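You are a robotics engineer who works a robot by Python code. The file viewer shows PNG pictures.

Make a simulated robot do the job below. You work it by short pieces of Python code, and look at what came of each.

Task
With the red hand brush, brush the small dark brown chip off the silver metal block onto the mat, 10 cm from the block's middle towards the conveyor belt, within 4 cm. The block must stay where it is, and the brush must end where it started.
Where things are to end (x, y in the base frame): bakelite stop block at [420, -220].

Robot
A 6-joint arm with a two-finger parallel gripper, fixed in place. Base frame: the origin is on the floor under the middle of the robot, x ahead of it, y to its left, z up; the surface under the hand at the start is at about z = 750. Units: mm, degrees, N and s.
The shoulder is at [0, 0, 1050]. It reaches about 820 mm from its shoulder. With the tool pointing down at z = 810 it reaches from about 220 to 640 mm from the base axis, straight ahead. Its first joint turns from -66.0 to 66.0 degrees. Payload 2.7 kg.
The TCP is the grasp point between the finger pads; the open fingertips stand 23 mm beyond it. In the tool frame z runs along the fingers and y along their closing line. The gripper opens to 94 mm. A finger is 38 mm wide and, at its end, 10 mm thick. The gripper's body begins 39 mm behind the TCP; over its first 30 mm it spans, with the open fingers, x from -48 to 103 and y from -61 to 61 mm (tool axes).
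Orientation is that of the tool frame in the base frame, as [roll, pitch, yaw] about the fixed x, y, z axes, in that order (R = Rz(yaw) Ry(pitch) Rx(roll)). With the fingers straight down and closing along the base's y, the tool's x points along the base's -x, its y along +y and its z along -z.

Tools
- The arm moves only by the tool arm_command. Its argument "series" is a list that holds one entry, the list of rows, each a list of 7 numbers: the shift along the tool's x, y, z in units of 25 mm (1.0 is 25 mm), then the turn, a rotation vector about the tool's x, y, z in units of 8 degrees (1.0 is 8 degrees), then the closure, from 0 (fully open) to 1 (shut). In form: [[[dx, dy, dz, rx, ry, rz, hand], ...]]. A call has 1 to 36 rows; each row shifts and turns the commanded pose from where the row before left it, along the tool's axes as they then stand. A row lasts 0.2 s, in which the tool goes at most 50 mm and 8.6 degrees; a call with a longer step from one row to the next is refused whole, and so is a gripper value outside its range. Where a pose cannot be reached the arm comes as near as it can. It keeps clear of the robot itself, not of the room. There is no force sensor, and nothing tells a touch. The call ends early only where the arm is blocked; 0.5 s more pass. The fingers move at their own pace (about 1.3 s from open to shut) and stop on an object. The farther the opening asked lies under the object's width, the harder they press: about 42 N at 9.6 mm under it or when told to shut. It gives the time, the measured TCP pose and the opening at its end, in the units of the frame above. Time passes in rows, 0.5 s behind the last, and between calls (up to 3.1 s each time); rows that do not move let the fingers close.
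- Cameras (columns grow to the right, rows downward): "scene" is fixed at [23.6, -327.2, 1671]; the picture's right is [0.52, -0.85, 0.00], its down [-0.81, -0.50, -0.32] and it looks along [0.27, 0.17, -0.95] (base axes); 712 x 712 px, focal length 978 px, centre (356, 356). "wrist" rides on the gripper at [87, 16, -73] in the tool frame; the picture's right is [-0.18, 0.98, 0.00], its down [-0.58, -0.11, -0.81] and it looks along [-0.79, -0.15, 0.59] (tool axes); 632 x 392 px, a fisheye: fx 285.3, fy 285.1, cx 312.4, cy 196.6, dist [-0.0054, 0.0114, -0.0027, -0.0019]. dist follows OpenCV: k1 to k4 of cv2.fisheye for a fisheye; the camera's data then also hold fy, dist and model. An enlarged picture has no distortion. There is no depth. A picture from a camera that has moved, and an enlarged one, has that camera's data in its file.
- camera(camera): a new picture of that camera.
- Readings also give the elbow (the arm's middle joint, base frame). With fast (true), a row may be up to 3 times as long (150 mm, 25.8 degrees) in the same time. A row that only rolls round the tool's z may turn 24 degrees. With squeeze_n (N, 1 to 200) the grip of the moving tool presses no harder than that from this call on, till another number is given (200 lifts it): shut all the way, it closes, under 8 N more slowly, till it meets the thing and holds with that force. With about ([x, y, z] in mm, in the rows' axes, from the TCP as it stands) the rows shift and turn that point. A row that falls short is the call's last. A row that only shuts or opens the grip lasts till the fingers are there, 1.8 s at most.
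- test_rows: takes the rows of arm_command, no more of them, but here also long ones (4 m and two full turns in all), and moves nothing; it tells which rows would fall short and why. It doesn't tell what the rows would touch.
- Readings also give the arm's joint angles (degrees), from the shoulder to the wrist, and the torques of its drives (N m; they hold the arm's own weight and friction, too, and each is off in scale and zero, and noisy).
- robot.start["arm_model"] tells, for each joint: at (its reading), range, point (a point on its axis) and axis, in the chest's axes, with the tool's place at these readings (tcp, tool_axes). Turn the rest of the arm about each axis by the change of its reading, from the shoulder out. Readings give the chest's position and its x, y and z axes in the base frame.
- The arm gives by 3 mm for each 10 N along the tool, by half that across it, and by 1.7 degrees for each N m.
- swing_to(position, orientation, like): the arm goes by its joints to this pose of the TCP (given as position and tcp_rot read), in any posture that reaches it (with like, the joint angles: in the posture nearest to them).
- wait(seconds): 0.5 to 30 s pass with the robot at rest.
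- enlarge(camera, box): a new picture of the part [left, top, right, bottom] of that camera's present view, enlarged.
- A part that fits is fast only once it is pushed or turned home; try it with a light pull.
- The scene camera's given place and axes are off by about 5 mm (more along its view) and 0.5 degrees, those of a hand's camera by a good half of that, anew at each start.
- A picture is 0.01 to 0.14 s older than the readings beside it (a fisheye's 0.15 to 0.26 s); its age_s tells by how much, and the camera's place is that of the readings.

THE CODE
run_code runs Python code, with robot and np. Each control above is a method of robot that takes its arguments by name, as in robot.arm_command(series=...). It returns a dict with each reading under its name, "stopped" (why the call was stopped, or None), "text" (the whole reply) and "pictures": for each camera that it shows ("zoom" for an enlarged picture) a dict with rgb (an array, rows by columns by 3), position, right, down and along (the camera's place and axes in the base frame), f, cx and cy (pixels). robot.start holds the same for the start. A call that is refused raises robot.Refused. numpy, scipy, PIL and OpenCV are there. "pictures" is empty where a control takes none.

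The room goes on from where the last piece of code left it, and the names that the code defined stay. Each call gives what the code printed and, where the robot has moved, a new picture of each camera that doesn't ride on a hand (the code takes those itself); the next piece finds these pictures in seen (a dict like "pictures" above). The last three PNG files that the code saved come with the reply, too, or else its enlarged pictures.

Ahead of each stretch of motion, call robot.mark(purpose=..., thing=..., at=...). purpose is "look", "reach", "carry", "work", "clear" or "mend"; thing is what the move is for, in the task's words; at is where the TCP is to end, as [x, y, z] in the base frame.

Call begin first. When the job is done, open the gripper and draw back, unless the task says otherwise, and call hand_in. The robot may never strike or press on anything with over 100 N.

Request:
begin()

```text
The code runs in /workdir/runs/start0.
t: 0.0
position: [443.6, -62.8, 1030.8]
tcp_rot: [180.0, 0.0, -179.9]
width: 93.8
joint angles: [1.7, 23.0, 0.0, 95.8, 0.0, 61.2, -1.7]
joint torques: [0.08, -11.09, -0.01, -5.64, -0.57, 0.05, -0.04]
elbow: [148.4, -5.3, 1333.8]
chest position: [1.1, -0.2, 1050.0]
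chest axes: [[1.0, 0.0002, 0.0], [-0.0002, 1.0, 0.0], [0.0, 0.0, 1.0]]
at 0 s; pictures: scene
```

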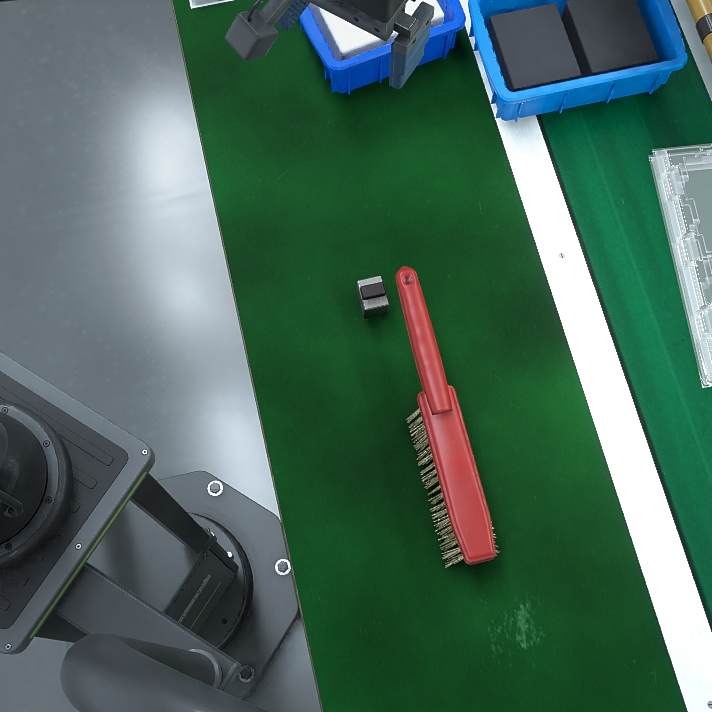

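```python
print(robot.start.keys())
print(robot.start['text'])
print(robot.start['arm_model'])
p=robot.start['pictures']['scene']
print({k:v for k,v in p.items() if k!='rgb'})
from PIL import Image
z1=robot.enlarge(camera='scene',box=[335,255,425,345])
print(z1['text'])
print({k:v for k,v in z1['pictures']['zoom'].items() if k!='rgb'})
z2=robot.enlarge(camera='scene',box=[300,250,630,580])
w=robot.camera(camera='wrist')
print({k:v for k,v in w['pictures']['wrist'].items() if k!='rgb'})
Image.fromarray(z1['pictures']['zoom']['rgb']).save('z1.png')
Image.fromarray(z2['pictures']['zoom']['rgb']).save('z2.png')
Image.fromarray(w['pictures']['wrist']['rgb']).save('w.png')
```

```text
dict_keys(['stopped', 'text', 't', 'position', 'tcp_rot', 'width', 'joint angles', 'joint torques', 'elbow', 'chest position', 'chest axes', 'pictures', 'arm_model'])
t: 0.0
position: [443.6, -62.8, 1030.8]
tcp_rot: [180.0, 0.0, -179.9]
width: 93.8
joint angles: [1.7, 23.0, 0.0, 95.8, 0.0, 61.2, -1.7]
joint torques: [0.08, -11.09, -0.01, -5.64, -0.57, 0.05, -0.04]
elbow: [148.4, -5.3, 1333.8]
chest position: [1.1, -0.2, 1050.0]
chest axes: [[1.0, 0.0002, 0.0], [-0.0002, 1.0, 0.0], [0.0, 0.0, 1.0]]
{'at': [1.74, 23.0, 0.0, 95.83, -0.01, 61.16, -1.74], 'range': [[-64.0, 64.0], [-84.0, 118.0], [0.0, 0.0], [2.0, 147.0], [-164.0, 164.0], [-115.0, 115.0], [-172.0, 172.0]], 'point': [[0.0, 0.0, -117.0], [0.0, 0.0, 0.0], [37.5, -1.1, 88.4], [150.9, -4.6, 283.5], [254.2, -7.7, 258.9], [443.3, -62.1, 153.9], [443.3, -62.1, 88.9]], 'axis': [[0.0, 0.0, -1.0], [0.0303, 0.9995, 0.0], [0.0, 0.0, 0.0], [0.0303, 0.9995, 0.0], [0.8756, -0.0265, -0.4823], [0.0302, 0.9995, -0.0002], [0.0, -0.0002, -1.0]], 'slides': [False, False, False, False, False, False, False], 'tcp': [443.3, -62.1, -18.1], 'tool_axes': [[-1.0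, -0.0002, 0.0], [-0.0002, 1.0, -0.0002], [0.0, -0.0002, -1.0]]}
{'position': array([  23.6, -327.2, 1671. ]), 'right': array([ 0.5248, -0.8512,  0.    ]), 'down': array([-0.8063, -0.4971, -0.3205]), 'along': array([ 0.2728,  0.1682, -0.9473]), 'f': 978.1, 'cx': 356.0, 'cy': 356.0, 'age_s': 0.11}
7.91 times; it has an f, cx and cy of its own
{'position': array([  23.6, -327.2, 1671. ]), 'right': array([ 0.5248, -0.8512,  0.    ]), 'down': array([-0.8063, -0.4971, -0.3205]), 'along': array([ 0.2728,  0.1682, -0.9473]), 'f': 7737.9, 'cx': 166.1, 'cy': 799.0, 'age_s': 0.11}
{'position': array([ 355.2,  -45.5, 1103.5]), 'right': array([1.850e-01, 9.828e-01, 7.000e-04]), 'down': array([ 0.5803, -0.1098,  0.8069]), 'along': array([ 0.7931, -0.1488, -0.5907]), 'f': 285.3, 'cx': 312.4, 'cy': 196.6, 'fy': 285.1, 'dist': array([-0.0054,  0.0114, -0.0027, -0.0019]), 'model': 'fisheye', 'age_s': 0.191}
at 0 s; pictures: z1.png, z2.png, w.png
```

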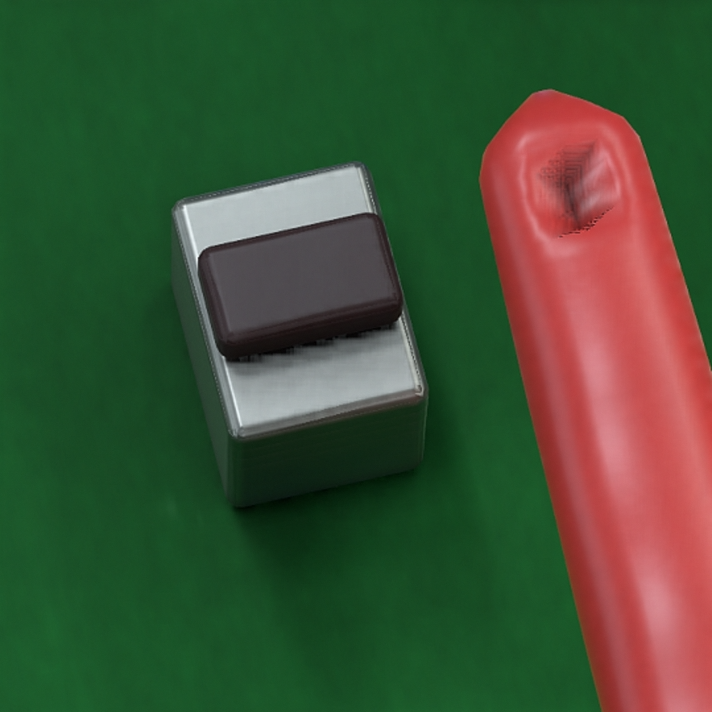

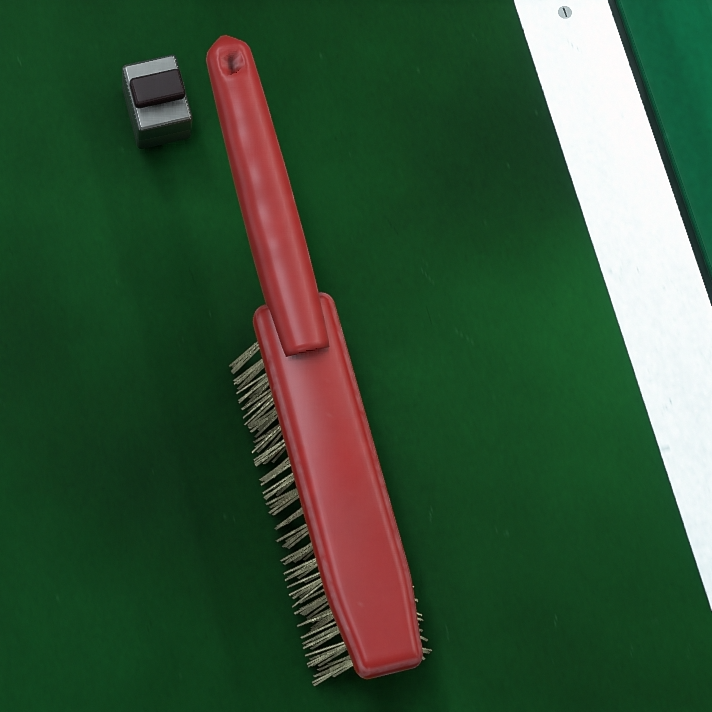

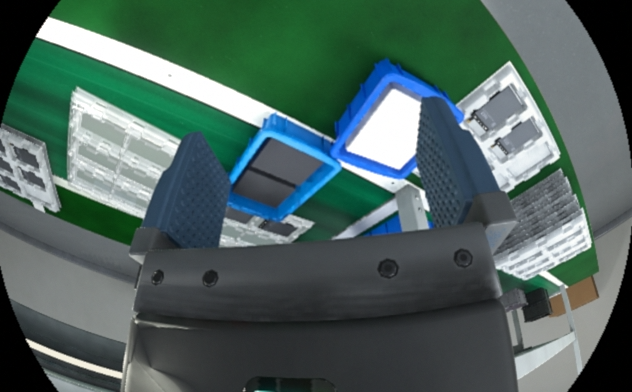

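```python
def ray(p,u,v):
    d=p['along']+p['right']*(u-p['cx'])/p['f']+p['down']*(v-p['cy'])/p['f']
    return d/np.linalg.norm(d)
def bp(p,u,v,z):
    d=ray(p,u,v); return p['position']+d*(z-p['position'][2])/d[2]
def proj(p,X):
    q=np.asarray(X,float)-p['position']; a=q@p['along']
    return np.array([p['cx']+p['f']*(q@p['right'])/a,p['cy']+p['f']*(q@p['down'])/a])
np.set_printoptions(precision=1,suppress=True)
P0=p;Z1=z1['pictures']['zoom'];Z2=z2['pictures']['zoom']
print('block bottom',bp(Z1,235,508,750),bp(Z1,422,468,750))
for z in (770,775,780,785):
    print(z,[bp(Z1,*q,z) for q in [(231,438),(428,397),(366,160),(171,203)]])
print('table edge',bp(P0,175,0,750),bp(P0,322,712,750))
print('strip',bp(P0,500,122,750),bp(P0,690,712,750))
for z in (750,770,790,810):
    print(z,'tip',bp(Z2,226,36,z),'neck',bp(Z2,307,352,z),'end',bp(Z2,390,672,z))
z3=robot.enlarge(camera='scene',box=[395,365,495,465])
z4=robot.enlarge(camera='scene',box=[410,470,520,580])
z5=robot.enlarge(camera='scene',box=[345,255,495,405])
Z3,Z4,Z5=[z['pictures']['zoom'] for z in (z3,z4,z5)]
for n,z in zip('abc',(Z3,Z4,Z5)): Image.fromarray(z['rgb']).save(n+'.png')
```

```text
block bottom [ 326.7 -150.6  750. ] [ 343.9 -168.1  750. ]
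770 [array([ 327.8, -149.1,  770. ]), array([ 345.5, -167.2,  770. ]), array([ 368.9, -144. ,  770. ]), array([ 351. , -126.1,  770. ])]
775 [array([ 326.1, -150.1,  775. ]), array([ 343.7, -168.1,  775. ]), array([ 367., -145.,  775.]), array([ 349.2, -127.2,  775. ])]
780 [array([ 324.5, -151.1,  780. ]), array([ 341.9, -169. ,  780. ]), array([ 365.1, -146. ,  780. ]), array([ 347.3, -128.3,  780. ])]
785 [array([ 322.8, -152.1,  785. ]), array([ 340.1, -169.9,  785. ]), array([ 363.2, -147. ,  785. ]), array([ 345.5, -129.4,  785. ])]
table edge [543.8 234.6 750. ] [ -10.1 -312.6  750. ]
strip [ 598. -156.  750.] [ 160.8 -589.8  750. ]
750 tip [ 397.4 -155.5  750. ] neck [ 282.9 -266.1  750. ] end [ 178.2 -367.9  750. ]
770 tip [ 389.3 -159.2  770. ] neck [ 277.3 -267.5  770. ] end [ 174.9 -367.   770. ]
790 tip [ 381.2 -162.9  790. ] neck [ 271.7 -268.8  790. ] end [ 171.5 -366.1  790. ]
810 tip [ 373.  -166.7  810. ] neck [ 266.  -270.1  810. ] end [ 168.2 -365.2  810. ]
at 0 s; pictures: a.png, b.png, c.png
```

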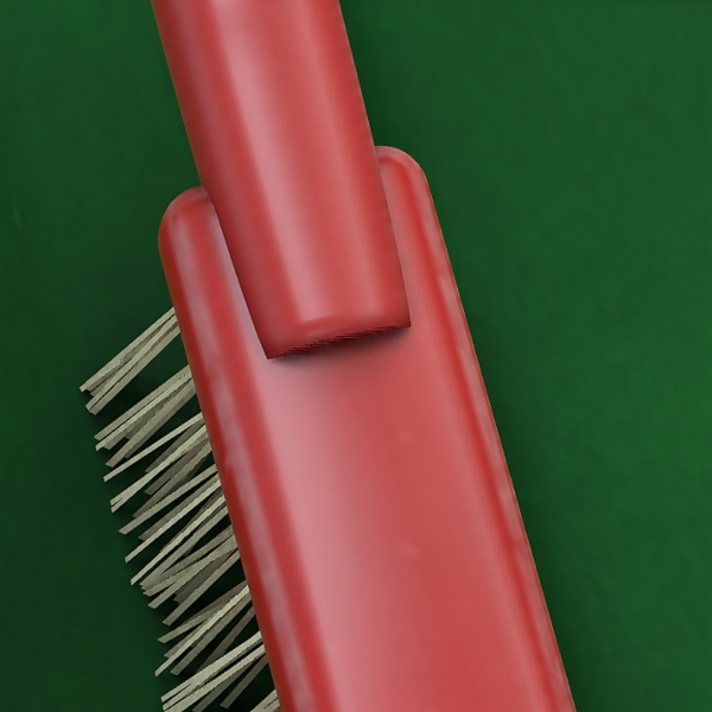

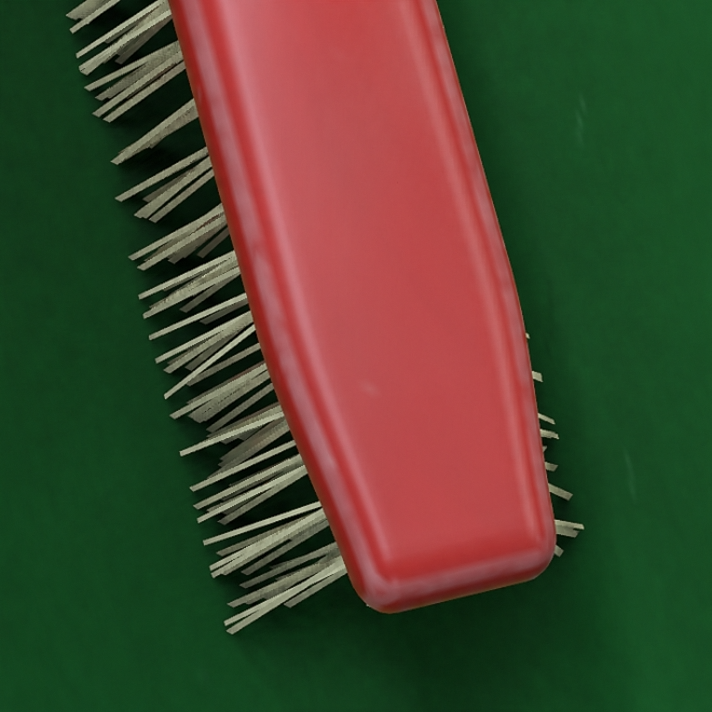

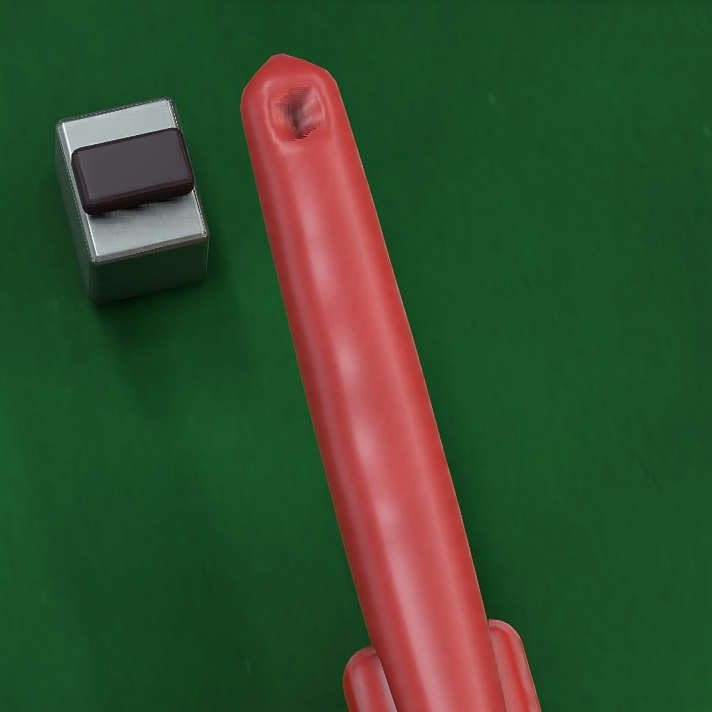

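```python
ang=np.radians(44.7)
U=np.array([np.cos(ang),np.sin(ang),0]);V=np.array([np.sin(ang),-np.cos(ang),0])
B0=np.mean([bp(Z1,*q,775) for q in [(231,438),(428,397),(366,160),(171,203)]],0);B0[2]=0
def uv(X): 
    q=np.asarray(X)-B0; return np.array([q@U,q@V,q[2]])
print(B0)
print('left bristle tips',[uv(bp(Z3,*q,750)) for q in [(82,388),(92,413),(97,445),(112,510),(133,583),(158,673)]],[uv(bp(Z4,*q,750)) for q in [(72,30),(117,198),(165,397),(205,543),(228,632)]])
print('right tips',[uv(bp(Z4,*q,750)) for q in [(583,527),(571,496),(558,436),(541,378),(562,553)]])
for z in (780,790,800):
    print(z,'head rear L,R',uv(bp(Z3,160,240,z)),uv(bp(Z3,428,180,z)),'mid L,R',uv(bp(Z4,172,0,z)),uv(bp(Z4,440,0,z)),'tip L,R',uv(bp(Z4,365,600,z)),uv(bp(Z4,555,555,z)))
    print('   handle',uv(bp(Z3,268,358,z)),uv(bp(Z3,410,325,z)),'|',uv(bp(Z5,370,645,z)),uv(bp(Z5,488,620,z)),'|',uv(bp(Z5,305,400,z)),uv(bp(Z5,420,370,z)),'|',uv(bp(Z5,241,105,z)),uv(bp(Z5,335,80,z)),uv(bp(Z5,279,54,z)))
for z in (780,782,784):
    print(z,'chip',[uv(bp(Z1,*q,z)) for q in [(198,250),(378,210),(403,300),(222,345)]])
print('chip base',uv(bp(Z1,226,362,775)),uv(bp(Z1,402,322,775)))
print('bins',uv(bp(P0,335,93,750)),uv(bp(P0,450,58,750)),uv(bp(P0,503,120,750)),'edge',uv(bp(P0,245,340,750)),'strip',uv(bp(P0,548,280,750)))
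```

```text
[ 346.5 -147.6    0. ]
left bristle tips [array([-126.9,    4. ,  750. ]), array([-130.6,    4.5,  750. ]), array([-135.1,    4. ,  750. ]), array([-144.4,    3.8,  750. ]), array([-154.9,    4.1,  750. ]), array([-167.7,    4.4,  750. ])] [array([-182.8,    4.4,  750. ]), array([-208.5,    4.7,  750. ]), array([-238.1,    4.3,  750. ]), array([-259.6,    4.6,  750. ]), array([-272.5,    4.6,  750. ])]
right tips [array([-269.7,   58.2,  750. ]), array([-265. ,   57.7,  750. ]), array([-256.3,   58.2,  750. ]), array([-247.7,   58. ,  750. ]), array([-272.6,   54.2,  750. ])]
780 head rear L,R [-117.    15.7  780. ] [-116.9   52.6  780. ] mid L,R [-187.5   16.   780. ] [-196.1   53.4  780. ] tip L,R [-275.3   20.9  780. ] [-275.3   48.2  780. ]
   handle [-135.9   25.6  780. ] [-135.8   45.1  780. ] | [-110.6   22.6  780. ] [-110.9   47.   780. ] | [-57.2  22.6 780. ] [-56.2  47.  780. ] | [  9.1  25.4 780. ] [ 10.2  45.9 780. ] [ 18.6  35.9 780. ]
790 head rear L,R [-119.6   14.4  790. ] [-119.6   50.8  790. ] mid L,R [-189.4   14.7  790. ] [-197.9   51.6  790. ] tip L,R [-276.2   19.5  790. ] [-276.2   46.5  790. ]
   handle [-138.4   24.2  790. ] [-138.3   43.4  790. ] | [-113.4   21.3  790. ] [-113.6   45.3  790. ] | [-60.5  21.2 790. ] [-59.5  45.4 790. ] | [  5.  24. 790.] [  6.1  44.3 790. ] [ 14.4  34.4 790. ]
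800 head rear L,R [-122.3   13.1  800. ] [-122.3   49.1  800. ] mid L,R [-191.2   13.4  800. ] [-199.7   49.9  800. ] tip L,R [-277.1   18.2  800. ] [-277.1   44.9  800. ]
   handle [-140.9   22.8  800. ] [-140.7   41.8  800. ] | [-116.1   19.9  800. ] [-116.4   43.7  800. ] | [-63.9  19.9 800. ] [-62.9  43.8 800. ] | [  0.9  22.6 800. ] [  2.   42.6 800. ] [ 10.2  32.9 800. ]
780 chip [array([  7.2, -11.3, 780. ]), array([  7.4,  11.8, 780. ]), array([ -5.1,  12. , 780. ]), array([ -5.8, -11.3, 780. ])]
782 chip [array([  6.4, -11.5, 782. ]), array([  6.6,  11.6, 782. ]), array([ -5.8,  11.8, 782. ]), array([ -6.6, -11.5, 782. ])]
784 chip [array([  5.6, -11.7, 784. ]), array([  5.8,  11.3, 784. ]), array([ -6.6,  11.5, 784. ]), array([ -7.4, -11.7, 784. ])]
chip base [ -6.2 -10.8 775. ] [ -5.9  11.8 775. ]
bins [248.6  17.  750. ] [263.8 151.  750. ] [174.5 186.7 750. ] edge [ -10.8 -133.4  750. ] strip [-16.7 180.3 750. ]
at 0 s; pictures: none, as the robot has not moved
```

```python
from scipy.spatial.transform import Rotation as Rot
import cv2
def W(u,v,z): return B0+U*u+V*v+np.array([0,0,z])
def Rof(yaw): return Rot.from_euler('xyz',[180,0,yaw],degrees=True).as_matrix()
cmd={'p':np.array(robot.start['position'],float),'R':Rot.from_euler('xyz',robot.start['tcp_rot'],degrees=True).as_matrix(),'yaw':-179.9,'g':0.0}
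def mkrows(pts):
    p0,R0=cmd['p'].copy(),cmd['R'].copy(); rows=[]
    for (p1,yaw,g) in pts:
        R1=Rof(yaw)
        d=R0.T@(np.asarray(p1)-p0); r=Rot.from_matrix(R0.T@R1).as_rotvec(degrees=True)
        assert np.linalg.norm(d)<=50.01 and np.linalg.norm(r)<=8.6,(d,r)
        rows.append([*map(float,d/25),*map(float,r/8),float(g)]); p0,R0=np.asarray(p1,float),R1
    return rows,p0,R0
def go(pts,**kw):
    rows,p1,R1=mkrows(pts)
    r=robot.arm_command(series=[rows],**kw)
    cmd.update(p=p1,R=R1,yaw=pts[-1][1],g=pts[-1][2])
    print('stopped',r['stopped'],'t',r['t'],'pos',r['position'],'cmd',p1,'rot',r['tcp_rot'],'w',r['width'],'uv',uv(r['position']))
    return r
def ease(n): 
    s=np.arange(1,n+1)/n; return 0.5-0.5*np.cos(np.pi*s)
def bez(P,s):
    P=[np.asarray(q,float) for q in P]
    while len(P)>1: P=[a*(1-s)+b*s for a,b in zip(P[:-1],P[1:])]
    return P[0]
YG=-135.0
pre=W(-96,31.3,858)
pts=[(bez([cmd['p'],W(-96,31.3,940),pre],s),-179.9+(YG+179.9)*s,0.25*min(1,1.5*s)) for s in ease(14)]
print(robot.test_rows(series=[mkrows(pts)[0]])['text'])
robot.mark(purpose='reach',thing='red hand brush',at=[float(x) for x in pre])
r=go(pts)
print(r['text'])
w1=robot.camera(camera='wrist')['pictures']['wrist']
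Image.fromarray(cv2.resize(w1['rgb'],None,fx=2,fy=2,interpolation=cv2.INTER_CUBIC)).save('w.png')
print({k:v for k,v in w1.items() if k!='rgb'})
```

```text
every row is in reach
stopped None t 3.4 pos [300.2, -235.8, 857.1] cmd [ 300.3 -237.4  858. ] rot [-180.0, 0.1, -135.3] w 70.7 uv [-94.9  30.1 857.1]
t: 3.4
position: [300.2, -235.8, 857.1]
tcp_rot: [-180.0, 0.1, -135.3]
width: 70.7
joint angles: [30.9, 34.0, 0.0, 117.8, 0.0, 28.2, -75.7]
joint torques: [-0.03, -11.14, -0.41, -3.54, -0.29, 0.07, 0.03]
elbow: [173.8, -105.4, 1300.4]
joints allow a turn about the tool's z of: [250.0, -90.0]
chest position: [1.1, -0.2, 1050.0]
chest axes: [[1.0, 0.0, 0.0], [0.0, 1.0, 0.0], [0.0, 0.0, 1.0]]
{'position': array([ 225.3, -286.5,  932. ]), 'right': array([-0.6,  0.8, -0. ]), 'down': array([0.5, 0.3, 0.8]), 'along': array([ 0.7,  0.5, -0.6]), 'f': 285.3, 'cx': 312.4, 'cy': 196.6, 'fy': 285.1, 'dist': array([-0.,  0., -0., -0.]), 'model': 'fisheye', 'age_s': 0.207}
at 3 s; pictures: scene, w.png
```

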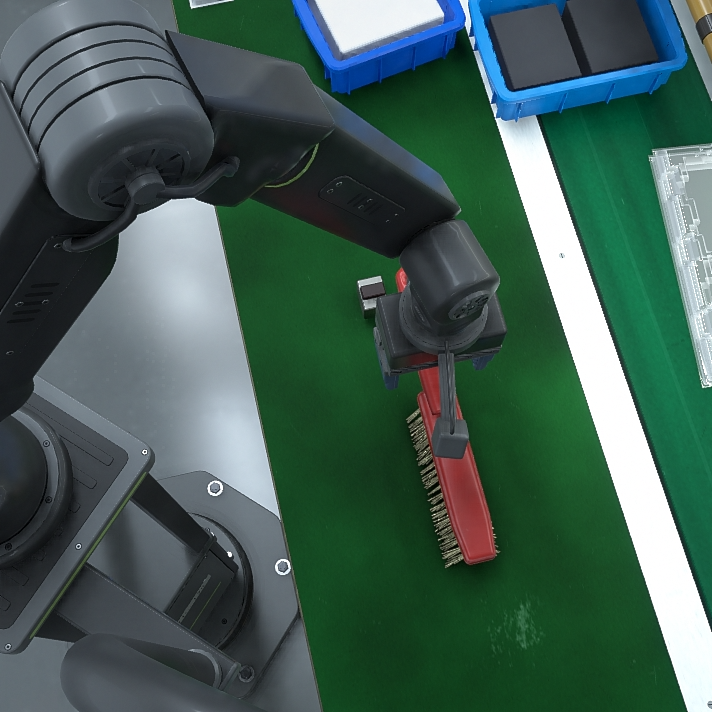

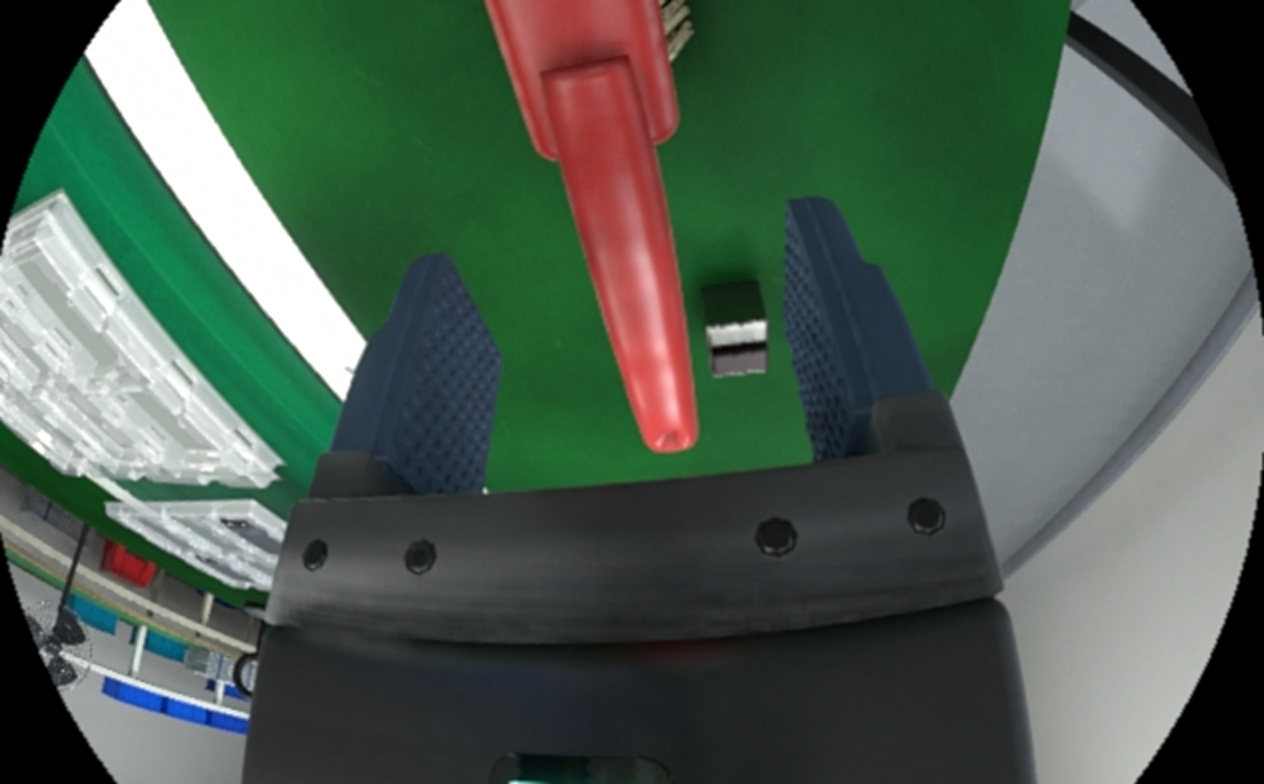

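```python
np.set_printoptions(precision=2,suppress=True)
a=robot.enlarge(camera='wrist',box=[330,130,400,200])['pictures']['zoom']
b=robot.enlarge(camera='wrist',box=[235,0,365,130])['pictures']['zoom']
c=robot.enlarge(camera='wrist',box=[280,130,390,240])['pictures']['zoom']
WA,WB,WC=a,b,c
for n,z in zip('abc',(a,b,c)):
    Image.fromarray(z['rgb']).save(n+'.png'); print(z['rgb'].shape,{k:v for k,v in z.items() if k!='rgb'})
```

```text
(632, 632, 3) {'position': array([ 225.3, -286.5,  932. ]), 'right': array([-0.56,  0.83, -0.  ]), 'down': array([0.49, 0.33, 0.81]), 'along': array([ 0.67,  0.45, -0.59]), 'f': 2357.7, 'cx': -138.3, 'cy': 591.7, 'age_s': 0.207}
(632, 632, 3) {'position': array([ 225.3, -286.5,  932. ]), 'right': array([-0.56,  0.83, -0.  ]), 'down': array([0.49, 0.33, 0.81]), 'along': array([ 0.67,  0.45, -0.59]), 'f': 1030.4, 'cx': 372.9, 'cy': 877.1, 'age_s': 0.207}
(632, 632, 3) {'position': array([ 225.3, -286.5,  932. ]), 'right': array([-0.56,  0.83, -0.  ]), 'down': array([0.49, 0.33, 0.81]), 'along': array([ 0.67,  0.45, -0.59]), 'f': 1573.6, 'cx': 183.5, 'cy': 384.5, 'age_s': 0.207}
at 3 s; pictures: a.png, b.png, c.png
```

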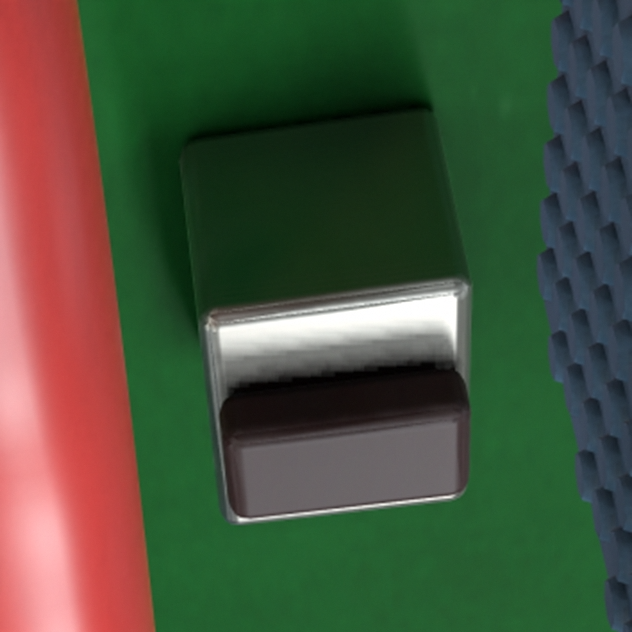

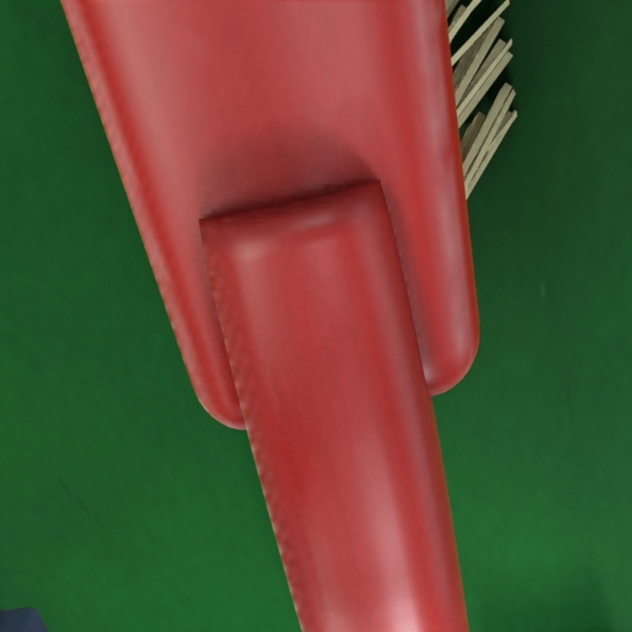

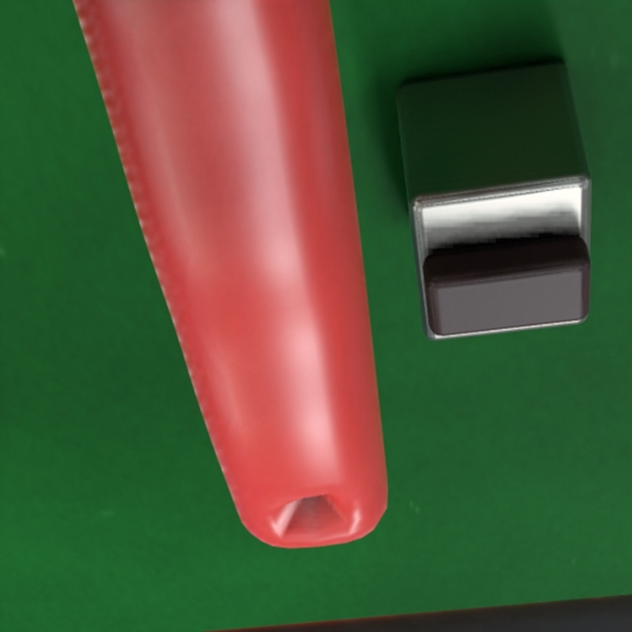

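```python
def tri(a,qa,b,qb):
    A=np.zeros((3,3));y=np.zeros(3)
    for p_,q in ((a,qa),(b,qb)):
        d=ray(p_,*q);M=np.eye(3)-np.outer(d,d);A+=M;y+=M@p_['position']
    X=np.linalg.solve(A,y); d=ray(a,*qa); e=np.linalg.norm(np.cross(X-a['position'],d))
    return np.r_[uv(X),2*e]
print('block bottom front',uv(bp(WA,181,142,750)),uv(bp(WA,434,104,750)))
for z in (773,775,777):
    print(z,'block top',[uv(bp(WA,*q,z)) for q in [(203,314),(471,277),(226,527),(469,499)]])
print('chip base',[uv(bp(WA,*q,775)) for q in [(222,398),(464,368)]])
for z in (780,782,784):
    print(z,'chip top',[uv(bp(WA,*q,z)) for q in [(226,438),(469,410),(232,519),(467,493)]])
print('tri block',tri(WA,(203,314),Z1,(428,397)),tri(WA,(471,277),Z1,(231,438)),tri(WA,(226,527),Z1,(366,160)),tri(WA,(469,499),Z1,(171,203)))
print('tri bottom',tri(WA,(181,142),Z1,(422,468)),tri(WA,(434,104),Z1,(235,508)))
print('neck',tri(WB,(200,219),Z3,(410,325)),tri(WB,(380,180),Z3,(268,358)))
print('bristle',tri(WB,(516,113),Z3,(82,388)),tri(WB,(513,88),Z3,(92,413)),uv(bp(WB,516,113,750)),uv(bp(WB,513,88,750)))
print('hole',tri(WC,(315,515),Z1,(578,188)))
for z in (785,790,795,800,805):
    print(z,'handle edges',[uv(bp(WB,*q,z)) for q in [(248,430),(432,396),(302,630),(468,630)]],[uv(bp(WC,*q,z)) for q in [(150,250),(360,220),(240,515),(388,495)]])
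```

```text
block bottom front [-10.74  12.27 750.  ] [-11.23 -13.48 750.  ]
773 block top [array([ -9.4 ,  12.04, 773.  ]), array([ -9.89, -13.78, 773.  ]), array([ 25.45,  11.91, 773.  ]), array([ 25.3 , -14.29, 773.  ])]
775 block top [array([-11.6 ,  12.05, 775.  ]), array([-12.08, -13.44, 775.  ]), array([ 22.82,  11.93, 775.  ]), array([ 22.67, -13.94, 775.  ])]
777 block top [array([-13.79,  12.07, 777.  ]), array([-14.26, -13.09, 777.  ]), array([ 20.18,  11.95, 777.  ]), array([ 20.04, -13.59, 777.  ])]
chip base [array([  1.25,  11.02, 775.  ]), array([  1.09, -13.02, 775.  ])]
780 chip top [array([  1.57,  11.09, 780.  ]), array([  1.65, -12.78, 780.  ]), array([ 14.97,  11.28, 780.  ]), array([ 15.04, -12.84, 780.  ])]
782 chip top [array([ -0.87,  11.12, 782.  ]), array([ -0.79, -12.43, 782.  ]), array([ 12.36,  11.31, 782.  ]), array([ 12.42, -12.5 , 782.  ])]
784 chip top [array([ -3.31,  11.15, 784.  ]), array([ -3.23, -12.09, 784.  ]), array([  9.74,  11.34, 784.  ]), array([  9.8 , -12.15, 784.  ])]
tri block [-18.9   11.95 781.6    0.35] [-18.16 -12.77 780.4    0.6 ] [ 13.57  11.85 781.98   0.31] [ 13.54 -13.02 781.82   0.59]
tri bottom [-19.47  11.96 759.02   0.77] [-19.14 -12.41 758.24   0.35]
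neck [-147.85   36.53  829.81    1.03] [-147.42   19.32  828.05    1.14]
bristle [-128.51    3.28  760.06    1.88] [-132.44    3.55  762.18    2.41] [-124.31    3.07  750.  ] [-127.48    3.27  750.  ]
hole [-15.23  28.84 829.13   0.97]
785 handle edges [array([-102.65,   48.02,  785.  ]), array([-102.8 ,   19.84,  785.  ]), array([-63.48,  49.21, 785.  ]), array([-57.93,  19.51, 785.  ])] [array([-18.81,  49.27, 785.  ]), array([-19.64,  19.42, 785.  ]), array([ 54.48,  47.9 , 785.  ]), array([ 52.62,  21.38, 785.  ])]
790 handle edges [array([-105.41,   46.85,  790.  ]), array([-105.56,   19.63,  790.  ]), array([-67.57,  47.99, 790.  ]), array([-62.21,  19.3 , 790.  ])] [array([-24.42,  48.06, 790.  ]), array([-25.23,  19.22, 790.  ]), array([ 46.37,  46.73, 790.  ]), array([ 44.58,  21.12, 790.  ])]
795 handle edges [array([-108.17,   45.67,  795.  ]), array([-108.31,   19.41,  795.  ]), array([-71.67,  46.78, 795.  ]), array([-66.49,  19.09, 795.  ])] [array([-30.04,  46.84, 795.  ]), array([-30.81,  19.01, 795.  ]), array([ 38.27,  45.56, 795.  ]), array([ 36.53,  20.85, 795.  ])]
800 handle edges [array([-110.93,   44.5 ,  800.  ]), array([-111.07,   19.19,  800.  ]), array([-75.76,  45.56, 800.  ]), array([-70.77,  18.89, 800.  ])] [array([-35.65,  45.62, 800.  ]), array([-36.4 ,  18.81, 800.  ]), array([ 30.16,  44.39, 800.  ]), array([ 28.49,  20.58, 800.  ])]
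805 handle edges [array([-113.69,   43.32,  805.  ]), array([-113.83,   18.98,  805.  ]), array([-79.86,  44.35, 805.  ]), array([-75.06,  18.68, 805.  ])] [array([-41.26,  44.4 , 805.  ]), array([-41.98,  18.61, 805.  ]), array([ 22.05,  43.22, 805.  ]), array([ 20.45,  20.31, 805.  ])]
at 3 s; pictures: none, as the robot has not moved
```

```python
from scipy.ndimage import map_coordinates
def prof(pic,z,v,us):
    px=np.array([proj(pic,W(u,v,z)) for u in us])
    return np.stack([map_coordinates(pic['rgb'][...,k].astype(float),[px[:,1],px[:,0]],order=1) for k in range(3)],1)
import matplotlib
matplotlib.use('Agg')
import matplotlib.pyplot as plt
fig,ax=plt.subplots(2,1,figsize=(14,9))
us=np.arange(-45,30,0.05)
for A,pic in zip(ax,(WA,Z1)):
    pr=np.mean([prof(pic,775,v,us) for v in np.linspace(-5,5,21)],0)
    for k,cn in enumerate('rgb'): A.plot(us,pr[:,k],cn)
    A.set_xticks(np.arange(-44,30,2));A.grid()
plt.tight_layout();plt.savefig('a.png')
print(uv(WA['position']),uv(Z1['position']))
S1=robot.enlarge(camera='scene',box=[365,310,515,460])['pictures']['zoom']
im=S1['rgb'].copy()
Rm=Rot.from_euler('xyz',r['tcp_rot'],degrees=True).as_matrix();T=np.array(r['position'])
for sy in (-1,1):
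    for x in (-19,19):
        for y in (35.35,45.35):
            q=proj(S1,T+Rm@np.array([x,sy*y,23])); cv2.circle(im,(int(q[0]),int(q[1])),2,(255,255,0),-1)
Image.fromarray(im).save('b.png')
```

```text
Traceback (most recent call last):
  File "code7", line 5, in <module>
    import matplotlib
ModuleNotFoundError: No module named 'matplotlib'
at 3 s; pictures: none, as the robot has not moved
```

```python
us=np.arange(-45,30,0.05)
can=np.full((900,1500,3),255,np.uint8)
for i,pic in enumerate((WA,Z1)):
    pr=np.mean([prof(pic,775,v,us) for v in np.linspace(-4,4,21)],0)
    for u in range(-44,30,2):
        x=int((u+45)*20); cv2.line(can,(x,450*i),(x,450*i+420),(220,220,220),1); cv2.putText(can,str(u),(x-12,450*i+440),0,0.4,(0,0,0),1)
    for k,cn in enumerate([(255,0,0),(0,160,0),(0,0,255)]):
        cv2.polylines(can,[np.stack([np.arange(len(us)),450*i+420-np.sqrt(pr[:,k]/255)*400],1).astype(np.int32)],False,cn,1)
Image.fromarray(can).save('a.png')
print(uv(WA['position']),uv(Z1['position']))
S1=robot.enlarge(camera='scene',box=[365,310,515,460])['pictures']['zoom']
im=S1['rgb'].copy()
Rm=Rot.from_euler('xyz',r['tcp_rot'],degrees=True).as_matrix();T=np.array(r['position'])
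for sy in (-1,1):
    for x in (-19,19):
        for y in (35.35,45.35):
            q=proj(S1,T+Rm@np.array([x,sy*y,23])); cv2.circle(im,(int(q[0]),int(q[1])),2,(255,255,0),-1)
Image.fromarray(im).save('b.png')
```

```text
[-183.84   13.47  932.  ] [-355.84  -99.48 1671.  ]
at 3 s; pictures: a.png, b.png
```

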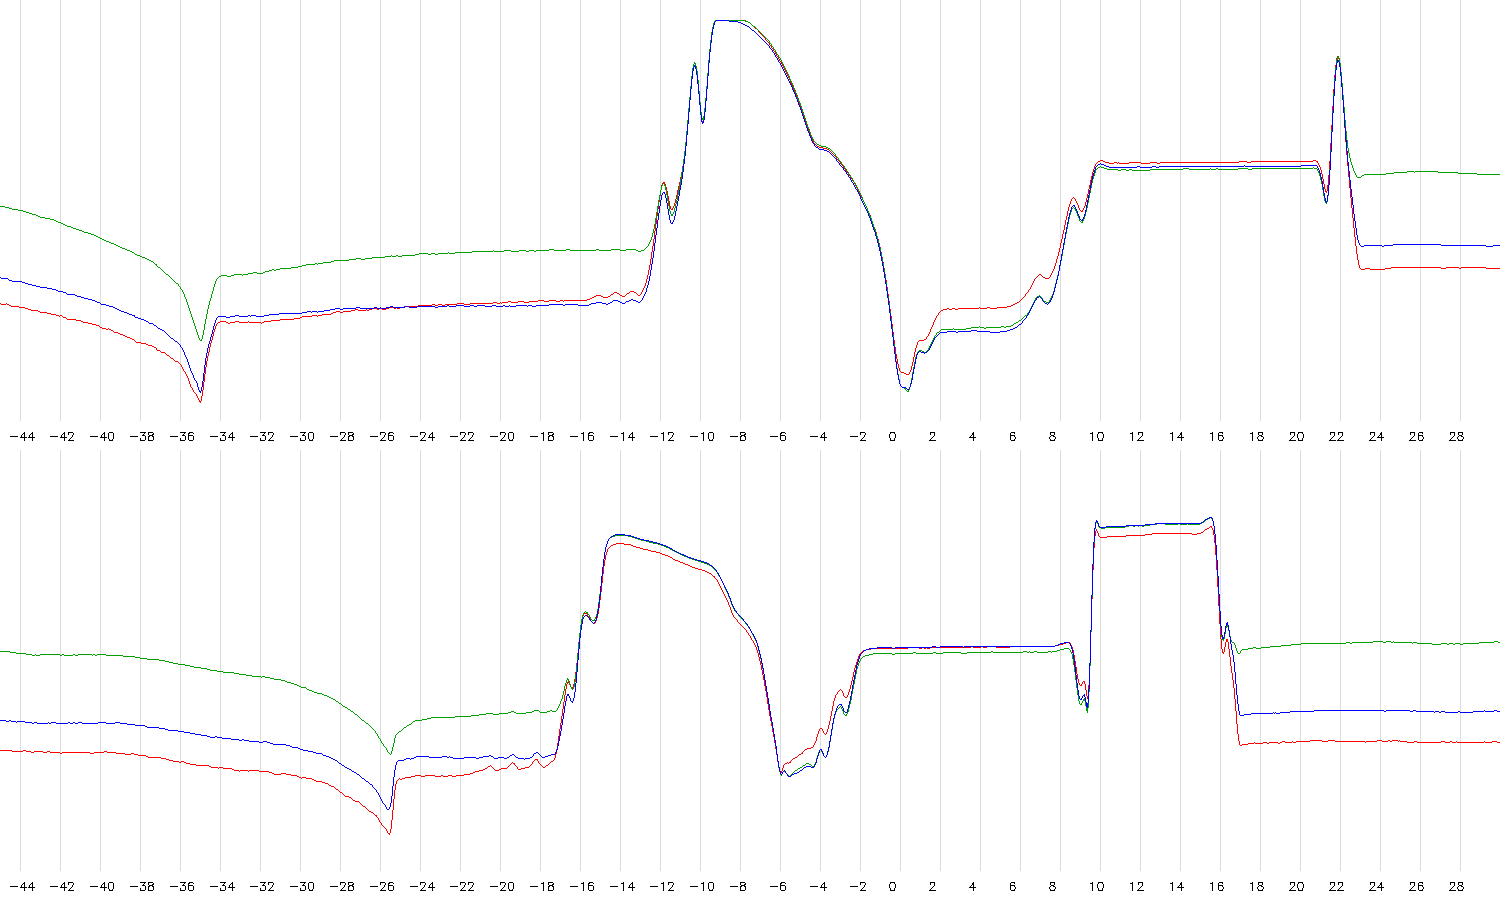

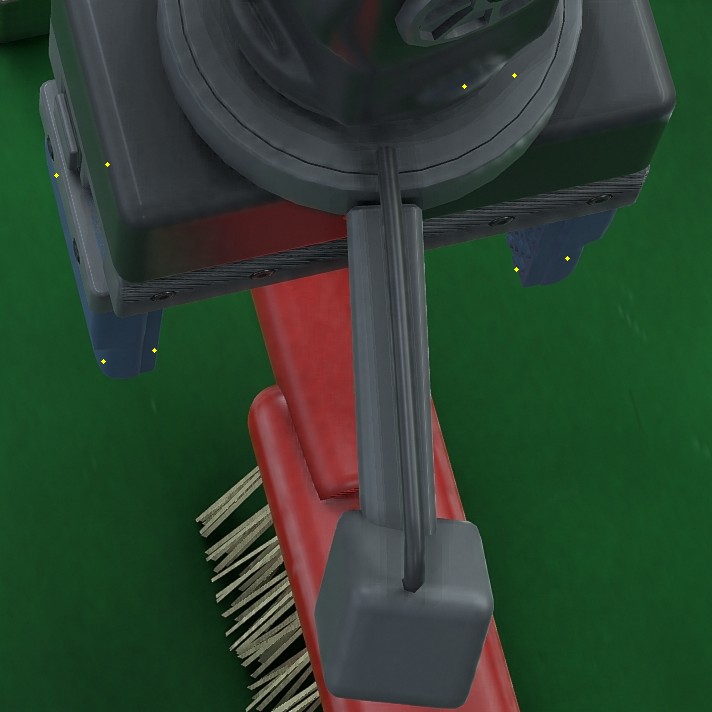

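```python
for z in (795,800,805,810):
    a1,a2=uv(bp(WB,200,219,z)),uv(bp(WB,380,180,z)); b1,b2=uv(bp(Z3,410,325,z)),uv(bp(Z3,268,358,z))
    print(z,a1[1]-a2[1],b1[1]-b2[1],(a1+a2)/2,(b1+b2)/2)
YG=-135.3
G=W(-88,32.0,810.5)
robot.mark(purpose='reach',thing='red hand brush',at=[float(x) for x in G])
p0=cmd['p'].copy()
pts=[(bez([p0,G+[0,0,25],G],s),-135+(YG+135)*s,0.25+0.3*s) for s in ease(5)]+[(G,YG,0.55),(G,YG,1.0)]
r=go(pts)
rg=r
print(r['text'])
wg=robot.camera(camera='wrist')['pictures']['wrist']
WG1=robot.enlarge(camera='wrist',box=[200,0,440,240])['pictures']['zoom']
SG=robot.enlarge(camera='scene',box=[410,470,520,580])['pictures']['zoom']
Image.fromarray(WG1['rgb']).save('a.png');Image.fromarray(SG['rgb']).save('b.png')
```

```text
795 22.014078433129164 19.140834721999305 [-135.3    32.78  795.  ] [-139.57   33.06  795.  ]
800 21.210644913671924 19.03158338226187 [-137.08   32.07  800.  ] [-140.8    32.31  800.  ]
805 20.4072113942146 18.922332042524438 [-138.85   31.37  805.  ] [-142.03   31.55  805.  ]
810 19.603777874757395 18.813080702786994 [-140.62   30.66  810.  ] [-143.27   30.79  810.  ]
stopped None t 5.5 pos [307.0, -230.4, 811.5] cmd [ 306.46 -232.26  810.5 ] rot [179.9, 0.1, -135.2] w 21.5 uv [-86.31  31.06 811.5 ]
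t: 5.5
position: [307.0, -230.4, 811.5]
tcp_rot: [179.9, 0.1, -135.2]
width: 21.5
joint angles: [29.8, 41.9, 0.0, 116.1, 0.0, 22.1, -74.5]
joint torques: [0.3, -11.39, -0.45, -2.95, -0.23, 0.04, -0.04]
elbow: [204.0, -118.9, 1268.4]
joints allow a turn about the tool's z of: [240.0, -100.0]
chest position: [1.1, -0.2, 1050.0]
chest axes: [[1.0, 0.0, 0.0], [0.0, 1.0, 0.0], [0.0, 0.0, 1.0]]
at 6 s; pictures: scene, a.png, b.png
```

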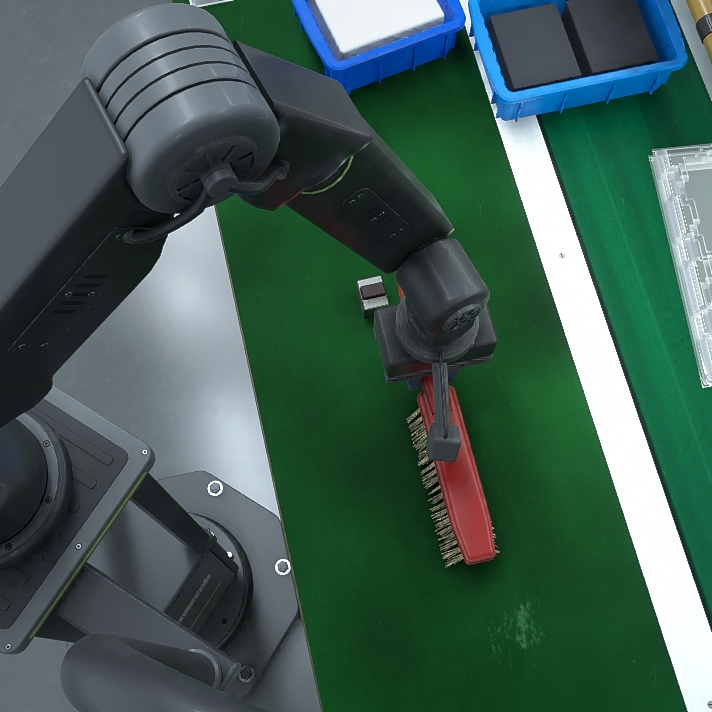

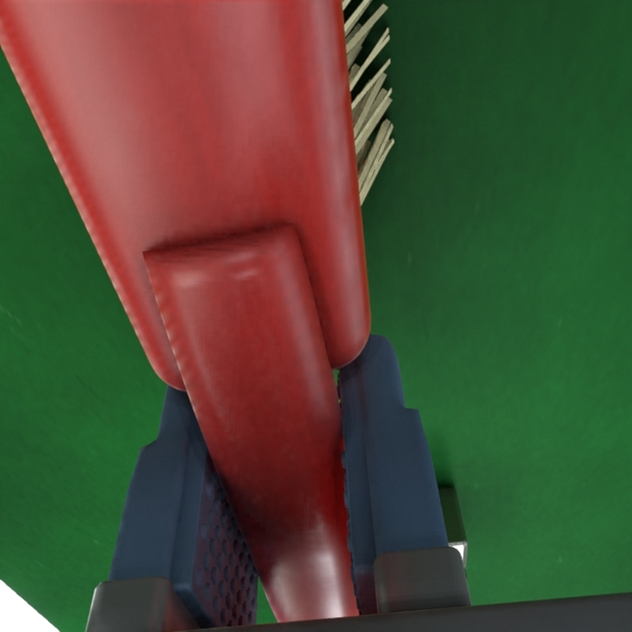

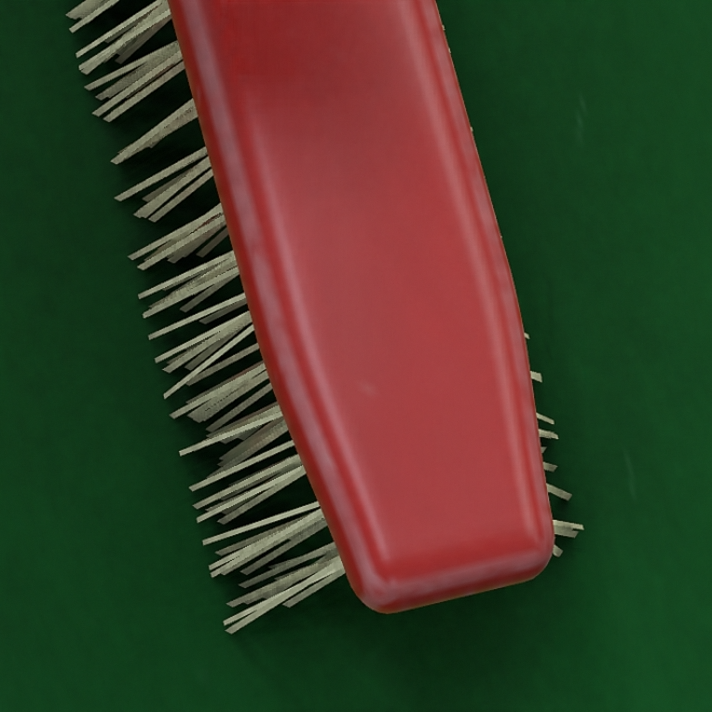

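```python
print('neck tri',tri(WB,(200,219),WG1,(143,252)),tri(WB,(380,180),WG1,(295,223)),'bristle',tri(WB,(516,113),WG1,(394,140)),uv(bp(WG1,394,140,750)))
C=W(5,-0.5,0); Z0=811.3
def hd(yaw): return np.array([np.cos(np.radians(yaw)),np.sin(np.radians(yaw)),0])
def sd(yaw): return np.array([-np.sin(np.radians(yaw)),np.cos(np.radians(yaw)),0])  # sweeping side
from scipy.spatial import cKDTree
def rect(c,a,b,la,lb,n=25): return np.array([c+a*x+b*y for x in np.linspace(*la,n) for y in np.linspace(*lb,n)])[:,:2]
blk=cKDTree(rect(C,U,V,(-16.8,16.8),(-12.7,12.7),35))
def gap(p_,yaw): return blk.query(rect(np.array([p_[0],p_[1],0]),hd(yaw),sd(yaw),(36,183),(-27.5,27.5),70))[0].min()
Y1=YG-58
OFF=np.array([0.4,1.7,0]) # measured minus commanded
def st1(t): return C-hd(Y1)*72+sd(Y1)*t+np.array([0,0,Z0+29.2])-OFF
E=st1(-60)
p0=cmd['p'].copy()
pts=[]
for s in ease(14):
    q=bez([p0,p0+[0,0,85],p0+(E-p0)*[.6,.6,0]+[0,0,65],E+[0,0,45],E],s)
    k=np.clip((s-0.08)/0.85,0,1)
    pts.append((q,YG+(Y1-YG)*k,1.0))
for q,y,g in pts: print(uv(q),round(y,1),'lift',round(q[2]-Z0,1),'gap',round(gap(q+OFF,y),1))
print(robot.test_rows(series=[mkrows(pts)[0]])['text'])
```

```text
neck tri [-142.38   39.33  815.1     0.03] [-142.47   20.43  815.18    0.24] bristle [-125.84    3.3   754.61    0.08] [-124.1     2.86  750.  ]
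[-87.9   32.   814.66] -135.3 lift 3.4 gap 110.6
[-86.48  31.98 825.85] -135.3 lift 14.6 gap 109.2
[-81.    31.91 840.76] -137.3 lift 29.5 gap 102.7
[-68.68  31.75 855.51] -142.7 lift 44.2 gap 87.6
[-48.33  31.49 867.1 ] -149.2 lift 55.8 gap 63.4
[-21.24  31.15 874.17] -156.4 lift 62.9 gap 31.7
[  9.05  30.76 876.75] -164.0 lift 65.5 gap 0.1
[ 38.03  30.39 875.55] -171.6 lift 64.3 gap 0.0
[ 61.81  30.08 871.31] -178.8 lift 60.0 gap 0.0
[ 78.3   29.87 864.68] -185.2 lift 53.4 gap 0.0
[ 87.6   29.75 856.62] -190.6 lift 45.3 gap 4.0
[ 91.51  29.7  848.64] -193.3 lift 37.3 gap 10.7
[ 92.49  29.69 842.71] -193.3 lift 31.4 gap 11.5
[ 92.56  29.69 840.5 ] -193.3 lift 29.2 gap 11.5
every row is in reach
at 6 s; pictures: scene
```

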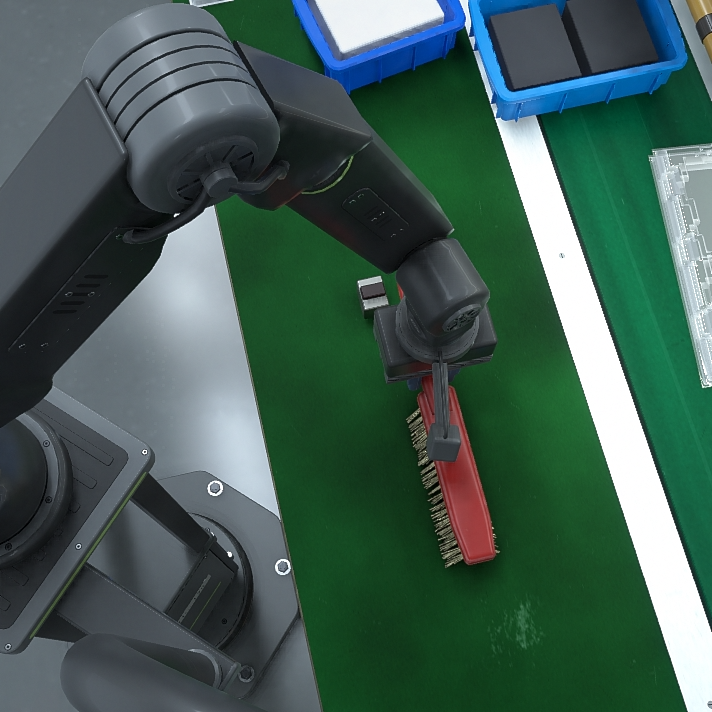

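```python
robot.mark(purpose='carry',thing='red hand brush',at=[float(x) for x in E])
r=go(pts)
print(r['text'])
w2=robot.camera(camera='wrist')['pictures']['wrist']
WG2=robot.enlarge(camera='wrist',box=[200,0,440,240])['pictures']['zoom']
S2=robot.enlarge(camera='scene',box=[250,200,450,400])['pictures']['zoom']
Image.fromarray(WG2['rgb']).save('a.png');Image.fromarray(S2['rgb']).save('b.png')
Image.fromarray(cv2.resize(w2['rgb'],None,fx=2,fy=2,interpolation=cv2.INTER_CUBIC)).save('w.png')
```

```text
stopped None t 8.7 pos [432.9, -102.5, 840.9] cmd [ 433.18 -103.61  840.5 ] rot [-179.7, 0.2, 166.9] w 21.5 uv [ 93.14  28.71 840.9 ]
t: 8.7
position: [432.9, -102.5, 840.9]
tcp_rot: [-179.7, 0.2, 166.9]
width: 21.5
joint angles: [6.9, 43.3, 0.0, 102.9, -0.4, 33.6, 6.6]
joint torques: [0.02, -13.02, -0.49, -4.52, -0.42, 0.23, -0.05]
elbow: [236.2, -29.8, 1262.5]
joints allow a turn about the tool's z of: [160.0, -180.0]
chest position: [1.1, -0.2, 1050.0]
chest axes: [[1.0, 0.0, 0.0], [0.0, 1.0, 0.0], [0.0, 0.0, 1.0]]
at 9 s; pictures: scene, a.png, b.png, w.png
```

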